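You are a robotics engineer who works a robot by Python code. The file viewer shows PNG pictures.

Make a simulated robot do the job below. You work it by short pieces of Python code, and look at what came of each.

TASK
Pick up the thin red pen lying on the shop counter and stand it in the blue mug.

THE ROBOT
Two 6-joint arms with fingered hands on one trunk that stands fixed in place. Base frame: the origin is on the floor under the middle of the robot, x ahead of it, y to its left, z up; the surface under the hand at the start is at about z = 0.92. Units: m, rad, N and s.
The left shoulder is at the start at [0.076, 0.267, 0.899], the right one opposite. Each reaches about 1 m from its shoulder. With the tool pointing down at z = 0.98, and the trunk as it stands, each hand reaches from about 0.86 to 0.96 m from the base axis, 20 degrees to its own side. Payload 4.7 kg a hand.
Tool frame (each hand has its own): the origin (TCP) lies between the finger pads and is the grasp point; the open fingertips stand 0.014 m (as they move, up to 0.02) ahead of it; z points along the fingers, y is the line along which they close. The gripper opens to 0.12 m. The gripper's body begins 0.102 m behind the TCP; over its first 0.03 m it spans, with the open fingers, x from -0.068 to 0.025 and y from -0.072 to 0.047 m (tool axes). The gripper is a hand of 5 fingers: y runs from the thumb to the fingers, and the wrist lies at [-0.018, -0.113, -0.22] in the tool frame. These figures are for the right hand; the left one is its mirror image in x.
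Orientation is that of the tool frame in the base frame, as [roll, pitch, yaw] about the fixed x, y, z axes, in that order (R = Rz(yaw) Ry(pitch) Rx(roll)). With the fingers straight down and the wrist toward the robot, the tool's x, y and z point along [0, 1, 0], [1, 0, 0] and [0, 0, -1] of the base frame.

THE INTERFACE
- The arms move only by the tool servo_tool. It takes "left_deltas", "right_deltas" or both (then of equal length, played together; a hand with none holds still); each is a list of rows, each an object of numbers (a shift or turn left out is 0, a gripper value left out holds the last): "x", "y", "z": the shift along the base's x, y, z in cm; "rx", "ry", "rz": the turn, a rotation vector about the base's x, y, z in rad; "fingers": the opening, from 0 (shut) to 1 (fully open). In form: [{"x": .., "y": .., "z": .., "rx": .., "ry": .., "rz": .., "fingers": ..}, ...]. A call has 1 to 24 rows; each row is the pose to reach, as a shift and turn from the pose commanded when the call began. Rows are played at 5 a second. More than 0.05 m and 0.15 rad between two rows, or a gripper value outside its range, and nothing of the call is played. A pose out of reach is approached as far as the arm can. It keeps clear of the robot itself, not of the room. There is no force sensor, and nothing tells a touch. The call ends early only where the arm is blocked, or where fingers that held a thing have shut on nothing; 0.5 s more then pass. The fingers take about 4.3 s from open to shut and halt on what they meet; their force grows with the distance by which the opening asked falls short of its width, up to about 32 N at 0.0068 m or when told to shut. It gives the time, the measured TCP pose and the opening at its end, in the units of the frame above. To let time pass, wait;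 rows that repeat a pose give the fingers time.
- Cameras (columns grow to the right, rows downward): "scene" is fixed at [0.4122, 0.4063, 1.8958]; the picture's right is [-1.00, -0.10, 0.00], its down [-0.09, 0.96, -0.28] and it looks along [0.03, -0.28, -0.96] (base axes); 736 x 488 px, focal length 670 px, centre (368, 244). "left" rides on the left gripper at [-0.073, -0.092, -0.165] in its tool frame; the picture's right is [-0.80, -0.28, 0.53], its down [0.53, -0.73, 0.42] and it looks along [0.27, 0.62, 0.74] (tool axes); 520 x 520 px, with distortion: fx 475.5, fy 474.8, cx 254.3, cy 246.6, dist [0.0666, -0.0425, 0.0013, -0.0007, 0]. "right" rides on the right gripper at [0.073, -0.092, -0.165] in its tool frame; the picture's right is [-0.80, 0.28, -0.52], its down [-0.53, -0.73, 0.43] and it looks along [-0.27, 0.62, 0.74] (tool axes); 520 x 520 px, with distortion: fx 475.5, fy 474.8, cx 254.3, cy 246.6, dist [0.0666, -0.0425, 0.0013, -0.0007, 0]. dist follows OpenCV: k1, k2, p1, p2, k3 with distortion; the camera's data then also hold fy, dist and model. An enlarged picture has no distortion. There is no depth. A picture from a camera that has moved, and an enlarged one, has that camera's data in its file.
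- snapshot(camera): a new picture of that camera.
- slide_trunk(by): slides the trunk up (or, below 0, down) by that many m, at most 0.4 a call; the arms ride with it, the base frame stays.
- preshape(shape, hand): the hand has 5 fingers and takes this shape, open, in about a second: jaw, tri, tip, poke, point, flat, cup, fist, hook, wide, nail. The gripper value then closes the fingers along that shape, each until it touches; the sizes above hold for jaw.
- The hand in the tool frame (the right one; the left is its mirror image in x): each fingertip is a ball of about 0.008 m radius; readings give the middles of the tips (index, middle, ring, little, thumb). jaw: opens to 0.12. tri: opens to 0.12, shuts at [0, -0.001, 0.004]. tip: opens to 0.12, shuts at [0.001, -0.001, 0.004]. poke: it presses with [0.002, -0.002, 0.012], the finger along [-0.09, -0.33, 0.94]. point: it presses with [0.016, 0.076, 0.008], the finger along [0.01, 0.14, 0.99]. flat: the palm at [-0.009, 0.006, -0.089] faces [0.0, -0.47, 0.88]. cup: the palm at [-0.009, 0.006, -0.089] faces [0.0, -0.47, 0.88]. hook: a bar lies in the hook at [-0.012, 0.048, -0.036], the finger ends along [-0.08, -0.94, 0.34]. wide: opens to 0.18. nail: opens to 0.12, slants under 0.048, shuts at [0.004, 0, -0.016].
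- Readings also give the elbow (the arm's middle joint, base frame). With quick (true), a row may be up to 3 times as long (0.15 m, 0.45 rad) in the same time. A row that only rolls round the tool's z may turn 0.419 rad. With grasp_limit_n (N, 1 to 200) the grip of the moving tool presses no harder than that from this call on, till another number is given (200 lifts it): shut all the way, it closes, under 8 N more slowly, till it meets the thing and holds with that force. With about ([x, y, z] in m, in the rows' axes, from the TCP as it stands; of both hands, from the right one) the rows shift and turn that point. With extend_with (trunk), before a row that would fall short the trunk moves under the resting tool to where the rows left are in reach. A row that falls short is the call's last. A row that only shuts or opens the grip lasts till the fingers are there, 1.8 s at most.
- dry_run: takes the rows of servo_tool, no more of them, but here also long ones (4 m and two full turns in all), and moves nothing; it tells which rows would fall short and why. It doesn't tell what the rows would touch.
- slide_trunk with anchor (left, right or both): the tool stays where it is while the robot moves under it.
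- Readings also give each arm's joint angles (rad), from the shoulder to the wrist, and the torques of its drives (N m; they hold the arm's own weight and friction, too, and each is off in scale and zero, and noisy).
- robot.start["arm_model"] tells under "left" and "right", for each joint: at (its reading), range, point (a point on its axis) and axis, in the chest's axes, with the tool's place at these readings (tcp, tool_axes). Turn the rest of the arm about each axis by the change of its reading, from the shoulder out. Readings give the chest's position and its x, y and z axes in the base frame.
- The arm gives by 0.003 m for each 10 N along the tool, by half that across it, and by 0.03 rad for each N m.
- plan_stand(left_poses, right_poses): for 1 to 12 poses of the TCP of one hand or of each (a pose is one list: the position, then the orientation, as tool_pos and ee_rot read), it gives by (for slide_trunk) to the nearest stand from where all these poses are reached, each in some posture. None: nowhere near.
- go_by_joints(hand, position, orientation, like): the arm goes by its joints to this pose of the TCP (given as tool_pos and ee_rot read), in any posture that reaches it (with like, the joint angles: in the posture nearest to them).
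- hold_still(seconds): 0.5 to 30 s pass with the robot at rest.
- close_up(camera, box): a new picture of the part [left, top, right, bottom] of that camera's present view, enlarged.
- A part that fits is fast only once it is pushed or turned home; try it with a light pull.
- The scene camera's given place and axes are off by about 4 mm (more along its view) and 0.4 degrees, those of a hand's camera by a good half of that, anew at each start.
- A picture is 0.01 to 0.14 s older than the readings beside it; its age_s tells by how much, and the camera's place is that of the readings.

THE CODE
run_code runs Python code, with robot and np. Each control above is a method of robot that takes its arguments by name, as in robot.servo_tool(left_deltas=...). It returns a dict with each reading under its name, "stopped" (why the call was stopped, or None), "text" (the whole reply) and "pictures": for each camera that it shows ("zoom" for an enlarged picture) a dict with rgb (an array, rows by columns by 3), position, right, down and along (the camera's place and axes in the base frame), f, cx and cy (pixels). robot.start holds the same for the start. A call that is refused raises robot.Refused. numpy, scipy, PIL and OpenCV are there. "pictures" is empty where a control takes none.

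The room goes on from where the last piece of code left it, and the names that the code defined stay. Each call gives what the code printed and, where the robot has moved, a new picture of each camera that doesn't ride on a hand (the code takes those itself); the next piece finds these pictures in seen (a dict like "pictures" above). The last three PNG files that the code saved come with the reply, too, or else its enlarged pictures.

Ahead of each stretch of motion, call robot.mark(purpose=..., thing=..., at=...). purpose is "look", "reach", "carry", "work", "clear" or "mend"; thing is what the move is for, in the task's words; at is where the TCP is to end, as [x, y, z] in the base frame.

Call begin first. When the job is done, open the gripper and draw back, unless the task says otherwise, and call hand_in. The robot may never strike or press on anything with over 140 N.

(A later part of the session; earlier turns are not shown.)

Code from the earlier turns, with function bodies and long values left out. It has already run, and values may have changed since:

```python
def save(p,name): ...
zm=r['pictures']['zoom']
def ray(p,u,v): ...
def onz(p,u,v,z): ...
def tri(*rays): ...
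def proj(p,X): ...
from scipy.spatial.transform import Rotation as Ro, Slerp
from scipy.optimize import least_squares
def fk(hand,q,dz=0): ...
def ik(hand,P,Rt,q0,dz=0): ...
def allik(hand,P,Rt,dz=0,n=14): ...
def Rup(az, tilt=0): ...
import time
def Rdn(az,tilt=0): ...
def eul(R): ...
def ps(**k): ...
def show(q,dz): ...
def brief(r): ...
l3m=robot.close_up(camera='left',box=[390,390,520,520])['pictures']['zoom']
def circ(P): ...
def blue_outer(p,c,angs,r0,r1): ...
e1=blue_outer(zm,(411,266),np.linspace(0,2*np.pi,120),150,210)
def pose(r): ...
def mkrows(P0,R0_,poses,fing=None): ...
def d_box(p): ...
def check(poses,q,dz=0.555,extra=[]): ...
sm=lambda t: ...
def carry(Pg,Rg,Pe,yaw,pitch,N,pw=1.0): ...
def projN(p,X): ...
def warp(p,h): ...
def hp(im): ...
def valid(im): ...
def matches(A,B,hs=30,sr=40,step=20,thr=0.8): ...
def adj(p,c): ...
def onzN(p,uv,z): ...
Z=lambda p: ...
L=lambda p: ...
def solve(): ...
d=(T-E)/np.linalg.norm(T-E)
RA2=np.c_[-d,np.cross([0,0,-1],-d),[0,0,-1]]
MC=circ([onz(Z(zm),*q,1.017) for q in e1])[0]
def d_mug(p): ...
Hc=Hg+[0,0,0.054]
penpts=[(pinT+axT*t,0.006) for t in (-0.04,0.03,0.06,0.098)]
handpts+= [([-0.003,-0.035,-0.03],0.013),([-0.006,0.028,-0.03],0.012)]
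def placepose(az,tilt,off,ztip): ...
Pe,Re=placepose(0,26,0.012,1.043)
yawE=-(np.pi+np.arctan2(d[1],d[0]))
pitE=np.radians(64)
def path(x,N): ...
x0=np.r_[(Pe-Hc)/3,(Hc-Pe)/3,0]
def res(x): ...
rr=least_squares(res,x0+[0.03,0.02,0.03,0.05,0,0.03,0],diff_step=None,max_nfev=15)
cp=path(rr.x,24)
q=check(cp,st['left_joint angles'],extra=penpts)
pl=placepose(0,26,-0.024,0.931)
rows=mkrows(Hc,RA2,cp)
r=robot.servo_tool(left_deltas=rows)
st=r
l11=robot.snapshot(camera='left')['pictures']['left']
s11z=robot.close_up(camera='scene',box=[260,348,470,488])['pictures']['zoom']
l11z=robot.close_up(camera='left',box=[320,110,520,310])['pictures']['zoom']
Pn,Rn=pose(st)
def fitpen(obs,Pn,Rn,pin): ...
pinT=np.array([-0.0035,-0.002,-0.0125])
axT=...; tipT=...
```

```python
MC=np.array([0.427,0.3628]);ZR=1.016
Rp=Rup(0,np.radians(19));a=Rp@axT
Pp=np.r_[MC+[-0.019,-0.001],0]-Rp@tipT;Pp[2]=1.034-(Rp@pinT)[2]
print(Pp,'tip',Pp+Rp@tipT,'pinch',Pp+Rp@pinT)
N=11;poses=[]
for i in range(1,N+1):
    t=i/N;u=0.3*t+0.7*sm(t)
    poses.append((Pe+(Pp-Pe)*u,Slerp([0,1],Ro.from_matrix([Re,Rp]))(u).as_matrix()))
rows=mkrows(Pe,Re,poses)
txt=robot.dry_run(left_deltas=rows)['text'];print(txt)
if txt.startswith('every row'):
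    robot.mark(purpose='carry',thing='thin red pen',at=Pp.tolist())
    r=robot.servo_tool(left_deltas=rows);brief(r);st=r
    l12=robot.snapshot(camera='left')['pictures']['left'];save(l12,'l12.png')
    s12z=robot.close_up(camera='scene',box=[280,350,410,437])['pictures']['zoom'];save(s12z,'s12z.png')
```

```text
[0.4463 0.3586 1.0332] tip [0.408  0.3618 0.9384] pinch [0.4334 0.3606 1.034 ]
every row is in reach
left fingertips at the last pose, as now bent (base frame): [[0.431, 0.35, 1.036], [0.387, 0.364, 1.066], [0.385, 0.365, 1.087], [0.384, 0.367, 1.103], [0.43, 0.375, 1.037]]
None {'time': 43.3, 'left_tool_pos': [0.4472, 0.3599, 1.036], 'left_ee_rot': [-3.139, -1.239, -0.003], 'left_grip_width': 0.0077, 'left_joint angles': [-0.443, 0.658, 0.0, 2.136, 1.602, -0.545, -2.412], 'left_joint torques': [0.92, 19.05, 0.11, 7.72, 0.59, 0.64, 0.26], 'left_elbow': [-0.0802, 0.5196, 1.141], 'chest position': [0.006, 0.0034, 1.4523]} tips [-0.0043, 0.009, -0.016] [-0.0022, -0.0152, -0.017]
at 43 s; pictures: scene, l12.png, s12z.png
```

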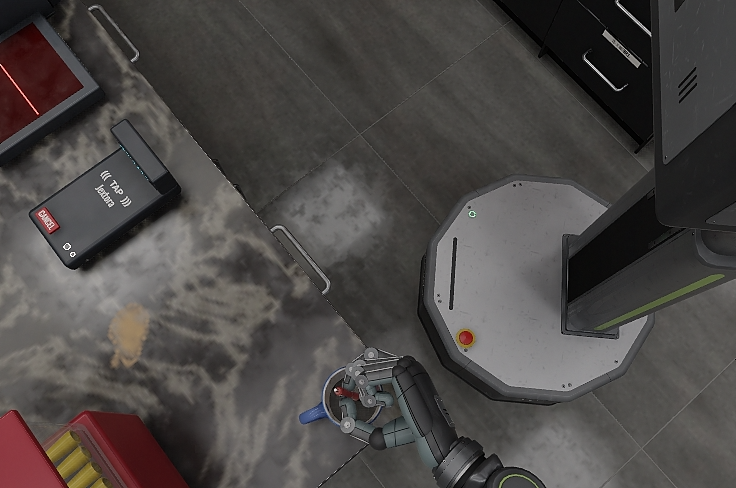

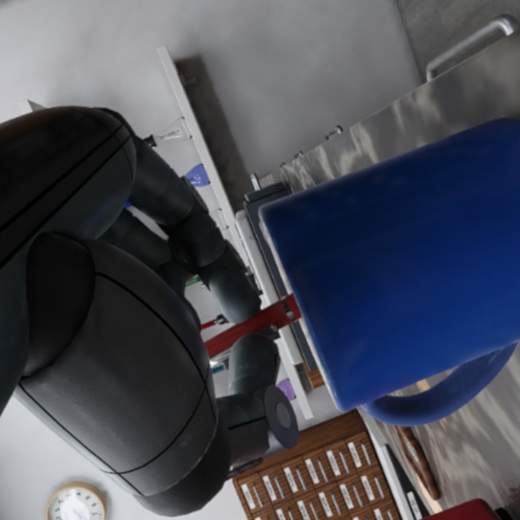

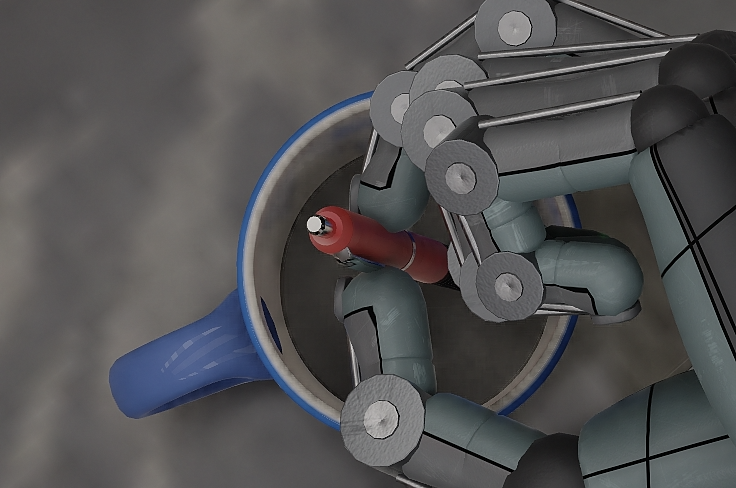

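```python
Pp2=Pp+[0,0,-0.0045]
robot.mark(purpose='clear',thing='thin red pen',at=Pp2.tolist())
r=robot.servo_tool(left_deltas=[{'z':-0.3},{'z':-0.45},{'z':-0.45,'fingers':0.27}]);brief(r);st=r
l13=robot.snapshot(camera='left')['pictures']['left'];save(l13,'l13.png')
time.sleep(1.0)
s13z=robot.close_up(camera='scene',box=[280,350,410,437])['pictures']['zoom'];save(s13z,'s13z.png')
```

```text
None {'time': 45.4, 'left_tool_pos': [0.4477, 0.36, 1.0284], 'left_ee_rot': [-3.139, -1.239, -0.003], 'left_grip_width': 0.0326, 'left_joint angles': [-0.442, 0.646, 0.0, 2.122, 1.613, -0.552, -2.433], 'left_joint torques': [1.01, 19.72, -0.04, 7.9, 0.58, 0.55, 0.3], 'left_elbow': [-0.0838, 0.516, 1.1423], 'chest position': [0.006, 0.0034, 1.4523]} tips [-0.0025, 0.0238, -0.0151] [-0.0024, -0.0266, -0.0169]
at 45 s; pictures: scene, l13.png, s13z.png
```

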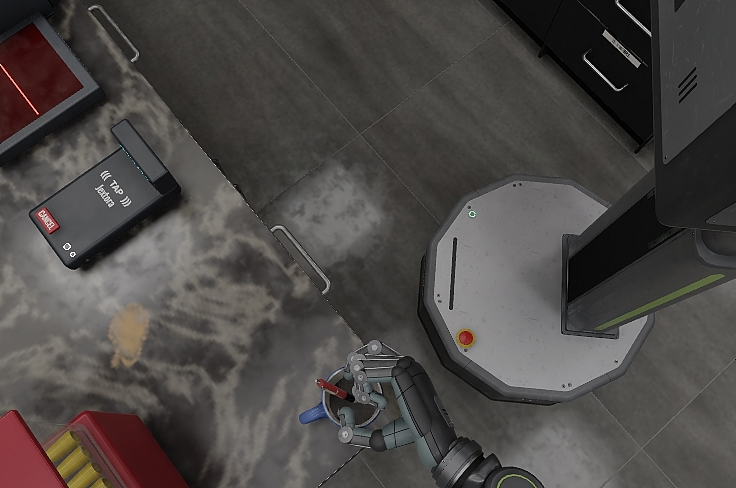

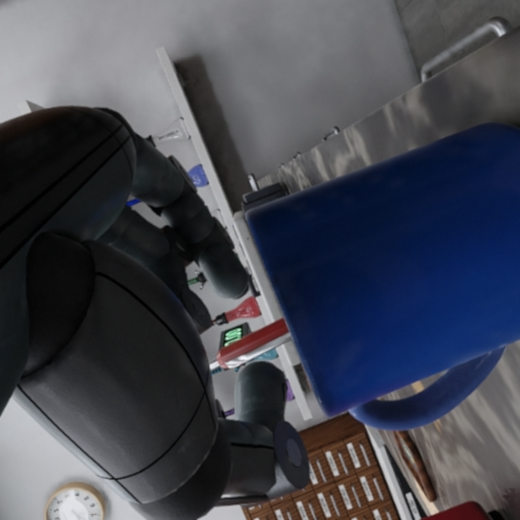

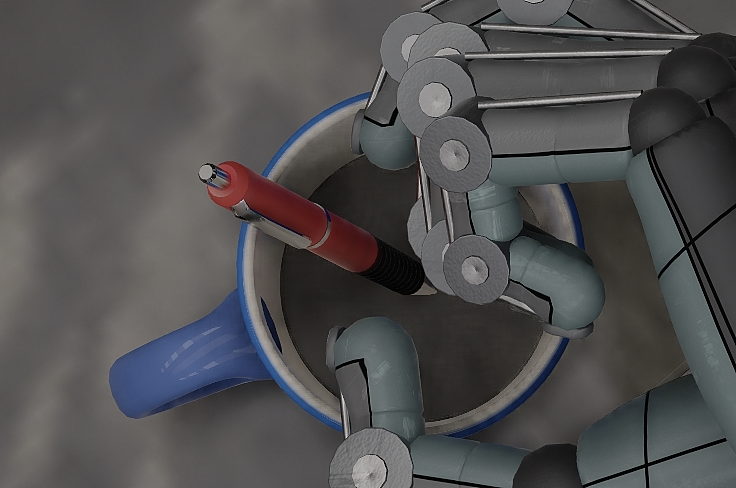

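```python
D=np.array([-0.05,0.11,0.15]);N=12;poses=[];fing=[]
for i in range(1,N+1):
    t=i/N;u=0.5*t+0.5*sm(t)
    poses.append((Pp2+D*np.array([u,u**2,1-(1-u)**1.6]),Rp));fing.append(0.27 if i<=3 else min(1,0.27+0.73*(i-3)/9))
check(poses,st['left_joint angles'])
rows=mkrows(Pp2,Rp,poses,fing)
txt=robot.dry_run(left_deltas=rows)['text'];print(txt)
if txt.startswith('every row'):
    robot.mark(purpose='clear',thing='thin red pen',at=(Pp2+D).tolist())
    r=robot.servo_tool(left_deltas=rows);brief(r);st=r
    time.sleep(1.0)
    s14z=robot.close_up(camera='scene',box=[280,350,410,437])['pictures']['zoom'];save(s14z,'s14z.png')
    e3=blue_outer(s14z,(411,266),np.linspace(0,2*np.pi,120),150,210)
    print('mug',circ([onz(Z(zm),*q,1.016) for q in e1]),circ([onz(Z(s14z),*q,1.016) for q in e3]))
```

```text
[0.444 0.359 1.041] [-0.45  0.67  0.    2.15  1.6  -0.54 -2.39] 0.0 mug 0.016 box 0.232 tab 0.083
[0.44  0.36  1.057] [-0.46  0.71  0.    2.19  1.58 -0.51 -2.33] 0.0 mug 0.032 box 0.235 tab 0.099
[0.436 0.363 1.074] [-0.47  0.77  0.    2.23  1.57 -0.47 -2.27] 0.0 mug 0.050 box 0.237 tab 0.117
[0.432 0.368 1.093] [-0.49  0.84  0.    2.27  1.57 -0.42 -2.22] 0.0 mug 0.068 box 0.239 tab 0.136
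[0.427 0.376 1.112] [-0.52  0.93  0.    2.3   1.61 -0.35 -2.19] 0.0 mug 0.087 box 0.240 tab 0.154
[0.421 0.386 1.129] [-0.55  1.03  0.    2.32  1.71 -0.26 -2.23] 0.0 mug 0.104 box 0.240 tab 0.172
[0.416 0.399 1.145] [-0.6   1.15  0.    2.33  2.   -0.17 -2.48] 0.0 mug 0.120 box 0.239 tab 0.187
[0.411 0.413 1.157] [-0.64  1.25  0.    2.33  2.57 -0.11 -3.  ] 0.005 mug 0.133 box 0.238 tab 0.200
[0.406 0.428 1.167] [-0.64  1.28  0.    2.34  2.59 -0.08 -3.  ] 0.021 mug 0.144 box 0.237 tab 0.209
[0.402 0.444 1.174] [-0.64  1.3   0.    2.34  2.6  -0.06 -3.  ] 0.035 mug 0.154 box 0.237 tab 0.216
[0.399 0.458 1.177] [-0.64  1.31  0.    2.33  2.61 -0.06 -3.  ] 0.047 mug 0.160 box 0.237 tab 0.220
[0.396 0.469 1.179] [-0.64  1.32  0.    2.31  2.61 -0.06 -3.  ] 0.056 mug 0.165 box 0.238 tab 0.221
left hand would fall short: row 8, 9, 10, 11, 12 (row 8: joint 6 at its end (1 is at the shoulder); short by 0.007 m and 0.0 rad; another posture of the arm reaches the last pose; with extend_with the robot looks for a place from which the rows are in reach)
left fingertips at the last pose, as now bent (base frame): [[0.382, 0.446, 1.182], [0.347, 0.475, 1.207], [0.344, 0.477, 1.23], [0.341, 0.48, 1.245], [0.38, 0.496, 1.184]]
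at 45 s; pictures: scene
```

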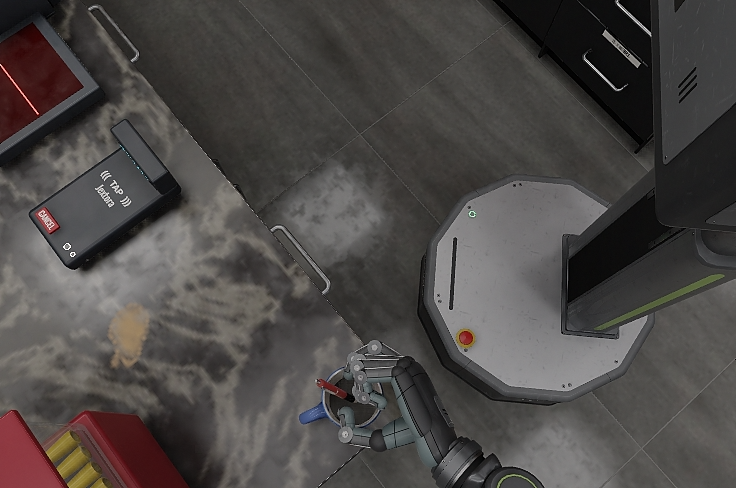

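```python
D=np.array([-0.02,0.11,0.15]);poses=[]
for i in range(1,N+1):
    t=i/N;u=0.5*t+0.5*sm(t)
    poses.append((Pp2+D*np.array([u,u**2,1-(1-u)**1.6]),Rup(np.radians(12*u**2),np.radians(19+31*u))))
check(poses,st['left_joint angles'])
rows=mkrows(Pp2,Rp,poses,fing)
txt=robot.dry_run(left_deltas=rows)['text'];print(txt)
if txt.startswith('every row'):
    robot.mark(purpose='clear',thing='thin red pen',at=(Pp2+D).tolist())
    r=robot.servo_tool(left_deltas=rows);brief(r);st=r
    time.sleep(1.0)
    s14z=robot.close_up(camera='scene',box=[280,350,410,437])['pictures']['zoom'];save(s14z,'s14z.png')
    l14=robot.snapshot(camera='left')['pictures']['left'];save(l14,'l14.png')
    e3=blue_outer(s14z,(411,266),np.linspace(0,2*np.pi,120),150,210)
    print('mug',circ([onz(Z(zm),*q,1.016) for q in e1]),circ([onz(Z(s14z),*q,1.016) for q in e3]))
```

```text
[0.445 0.359 1.041] [-0.44  0.68  0.    2.15  1.55 -0.55 -2.32] 0.0 mug 0.017 box 0.231 tab 0.088
[0.444 0.36  1.057] [-0.43  0.74  0.    2.21  1.47 -0.55 -2.15] 0.0 mug 0.033 box 0.231 tab 0.111
[0.442 0.363 1.074] [-0.43  0.81  0.    2.26  1.38 -0.54 -1.96] 0.0 mug 0.051 box 0.231 tab 0.137
[0.44  0.368 1.093] [-0.42  0.9   0.    2.31  1.3  -0.53 -1.76] 0.0 mug 0.071 box 0.230 tab 0.164
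[0.438 0.376 1.112] [-0.42  1.01  0.    2.35  1.24 -0.51 -1.57] 0.0 mug 0.090 box 0.228 tab 0.186
[0.436 0.386 1.129] [-0.42  1.14  0.    2.38  1.19 -0.47 -1.38] 0.0 mug 0.109 box 0.226 tab 0.204
[0.434 0.399 1.145] [-0.44  1.28  0.    2.39  1.16 -0.41 -1.21] 0.0 mug 0.125 box 0.223 tab 0.220
[0.432 0.413 1.157] [-0.48  1.44  0.    2.39  1.13 -0.31 -1.05] 0.0 mug 0.138 box 0.216 tab 0.234
[0.43  0.428 1.167] [-0.55  1.61  0.    2.38  1.   -0.18 -0.79] 0.0 mug 0.149 box 0.206 tab 0.244
[0.429 0.444 1.174] [-0.75  1.92  0.    2.34 -1.25 -0.19  1.58] 0.001 mug 0.158 box 0.197 tab 0.252
[0.427 0.458 1.177] [-0.73  1.92  0.    2.32 -1.26 -0.15  1.65] 0.01 mug 0.165 box 0.190 tab 0.256
[0.426 0.469 1.179] [-0.72  1.92  0.    2.29 -1.33 -0.12  1.76] 0.016 mug 0.170 box 0.185 tab 0.258
left hand would fall short: row 10, 11, 12 (row 10: the arm can't take that pose from this posture; short by 0.013 m and 0.035 rad; the last pose is in reach with the trunk moved by -0.55 m; with extend_with the robot looks for a place from which the rows are in reach)
left fingertips at the last pose, as now bent (base frame): [[0.42, 0.444, 1.189], [0.398, 0.469, 1.229], [0.406, 0.472, 1.25], [0.411, 0.476, 1.264], [0.41, 0.493, 1.192]]
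at 45 s; pictures: scene
```

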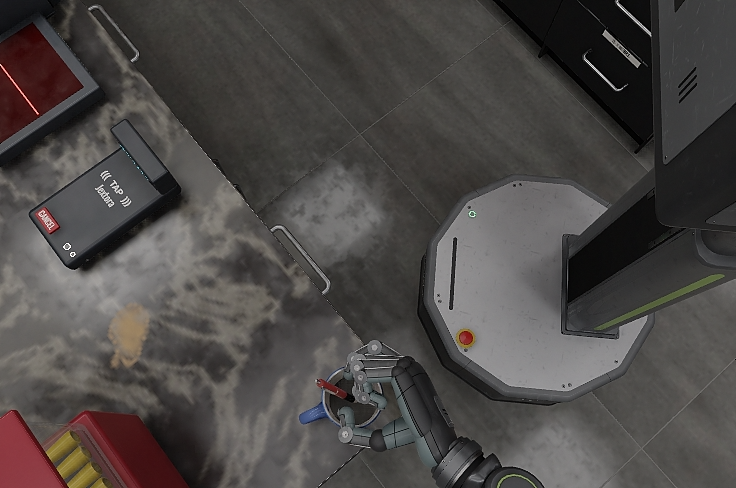

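```python
D=np.array([0.01,0.07,0.155]);poses=[]
for i in range(1,N+1):
    t=i/N;u=0.5*t+0.5*sm(t)
    poses.append((Pp2+D*np.array([u**3,u**2,1-(1-u)**1.5]),Rup(np.radians(10*u**2),np.radians(19+39*u))))
check(poses,st['left_joint angles'])
rows=mkrows(Pp2,Rp,poses,fing)
txt=robot.dry_run(left_deltas=rows)['text'];print(txt)
if txt.startswith('every row'):
    robot.mark(purpose='clear',thing='thin red pen',at=(Pp2+D).tolist())
    r=robot.servo_tool(left_deltas=rows);brief(r);st=r
    time.sleep(1.0)
    s14z=robot.close_up(camera='scene',box=[280,350,410,437])['pictures']['zoom'];save(s14z,'s14z.png')
    l14=robot.snapshot(camera='left')['pictures']['left'];save(l14,'l14.png')
    e3=blue_outer(s14z,(411,266),np.linspace(0,2*np.pi,120),150,210)
    print('mug',circ([onz(Z(zm),*q,1.016) for q in e1]),circ([onz(Z(s14z),*q,1.016) for q in e3]))
```

```text
[0.446 0.359 1.041] [-0.43  0.68  0.    2.16  1.54 -0.56 -2.3 ] 0.0 mug 0.016 box 0.230 tab 0.089
[0.446 0.36  1.056] [-0.42  0.74  0.    2.21  1.44 -0.56 -2.11] 0.0 mug 0.032 box 0.229 tab 0.113
[0.446 0.361 1.073] [-0.4   0.81  0.    2.26  1.34 -0.57 -1.9 ] 0.0 mug 0.051 box 0.228 tab 0.141
[0.447 0.365 1.092] [-0.38  0.9   0.    2.31  1.26 -0.59 -1.69] 0.0 mug 0.071 box 0.226 tab 0.166
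[0.447 0.37  1.111] [-0.36  1.    0.    2.35  1.22 -0.61 -1.49] 0.0 mug 0.090 box 0.223 tab 0.186
[0.448 0.376 1.129] [-0.33  1.11  0.    2.38  1.2  -0.61 -1.32] 0.0 mug 0.109 box 0.219 tab 0.205
[0.449 0.384 1.145] [-0.3   1.22  0.    2.39  1.23 -0.61 -1.18] 0.0 mug 0.127 box 0.214 tab 0.222
[0.45  0.393 1.159] [-0.28  1.32  0.    2.38  1.28 -0.6  -1.09] 0.0 mug 0.141 box 0.208 tab 0.237
[0.451 0.403 1.17 ] [-0.27  1.41  0.    2.37  1.35 -0.59 -1.04] 0.0 mug 0.153 box 0.196 tab 0.248
[0.453 0.413 1.177] [-0.26  1.47  0.    2.34  1.43 -0.58 -1.02] 0.0 mug 0.161 box 0.185 tab 0.257
[0.455 0.422 1.182] [-0.25  1.51  0.    2.32  1.51 -0.59 -1.02] 0.0 mug 0.167 box 0.175 tab 0.262
[0.456 0.429 1.184] [-0.24  1.53  0.    2.29  1.56 -0.6  -1.02] 0.0 mug 0.169 box 0.167 tab 0.264
every row is in reach
left fingertips at the last pose, as now bent (base frame): [[0.451, 0.404, 1.196], [0.435, 0.431, 1.238], [0.446, 0.435, 1.258], [0.453, 0.439, 1.27], [0.442, 0.454, 1.198]]
None {'time': 48.4, 'left_tool_pos': [0.4564, 0.43, 1.1855], 'left_ee_rot': [3.136, -0.563, 0.175], 'left_grip_width': 0.1001, 'left_joint angles': [-0.264, 1.578, 0.0, 2.306, 1.569, -0.55, -1.018], 'left_joint torques': [7.32, 31.27, -0.08, 1.56, -0.03, 1.02, 0.31], 'left_elbow': [0.062, 0.694, 1.4502], 'chest position': [0.0069, 0.0043, 1.4523]} tips [-0.0001, 0.059, 0.0057] [0.0001, -0.0591, 0.0049]
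mug (array([0.4262, 0.363 ]), np.float64(0.03994429260142962)) (array([0.4261, 0.3626]), np.float64(0.039663781406534565))
at 49 s; pictures: scene, s14z.png, l14.png
```

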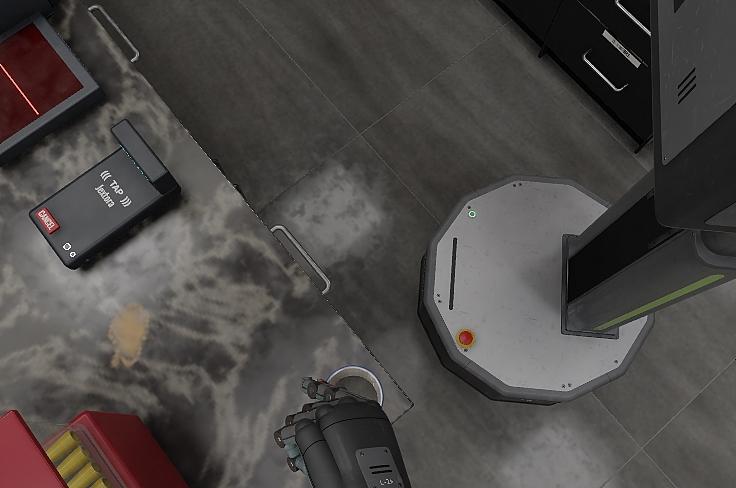

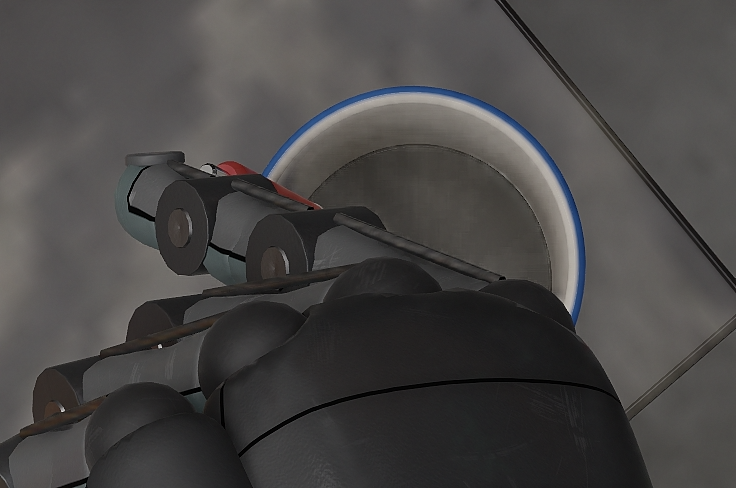

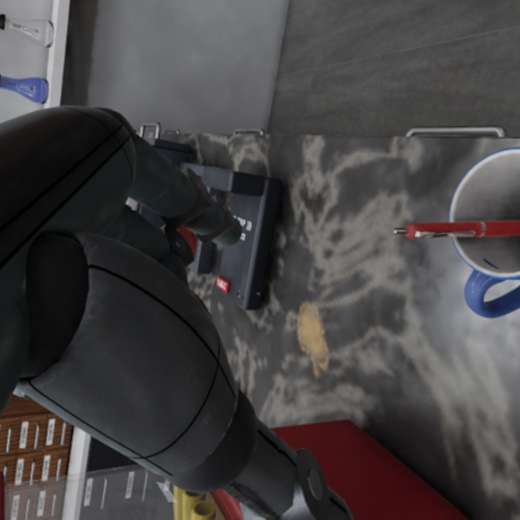

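Request:
hand_in()

```text
Handed in.
```

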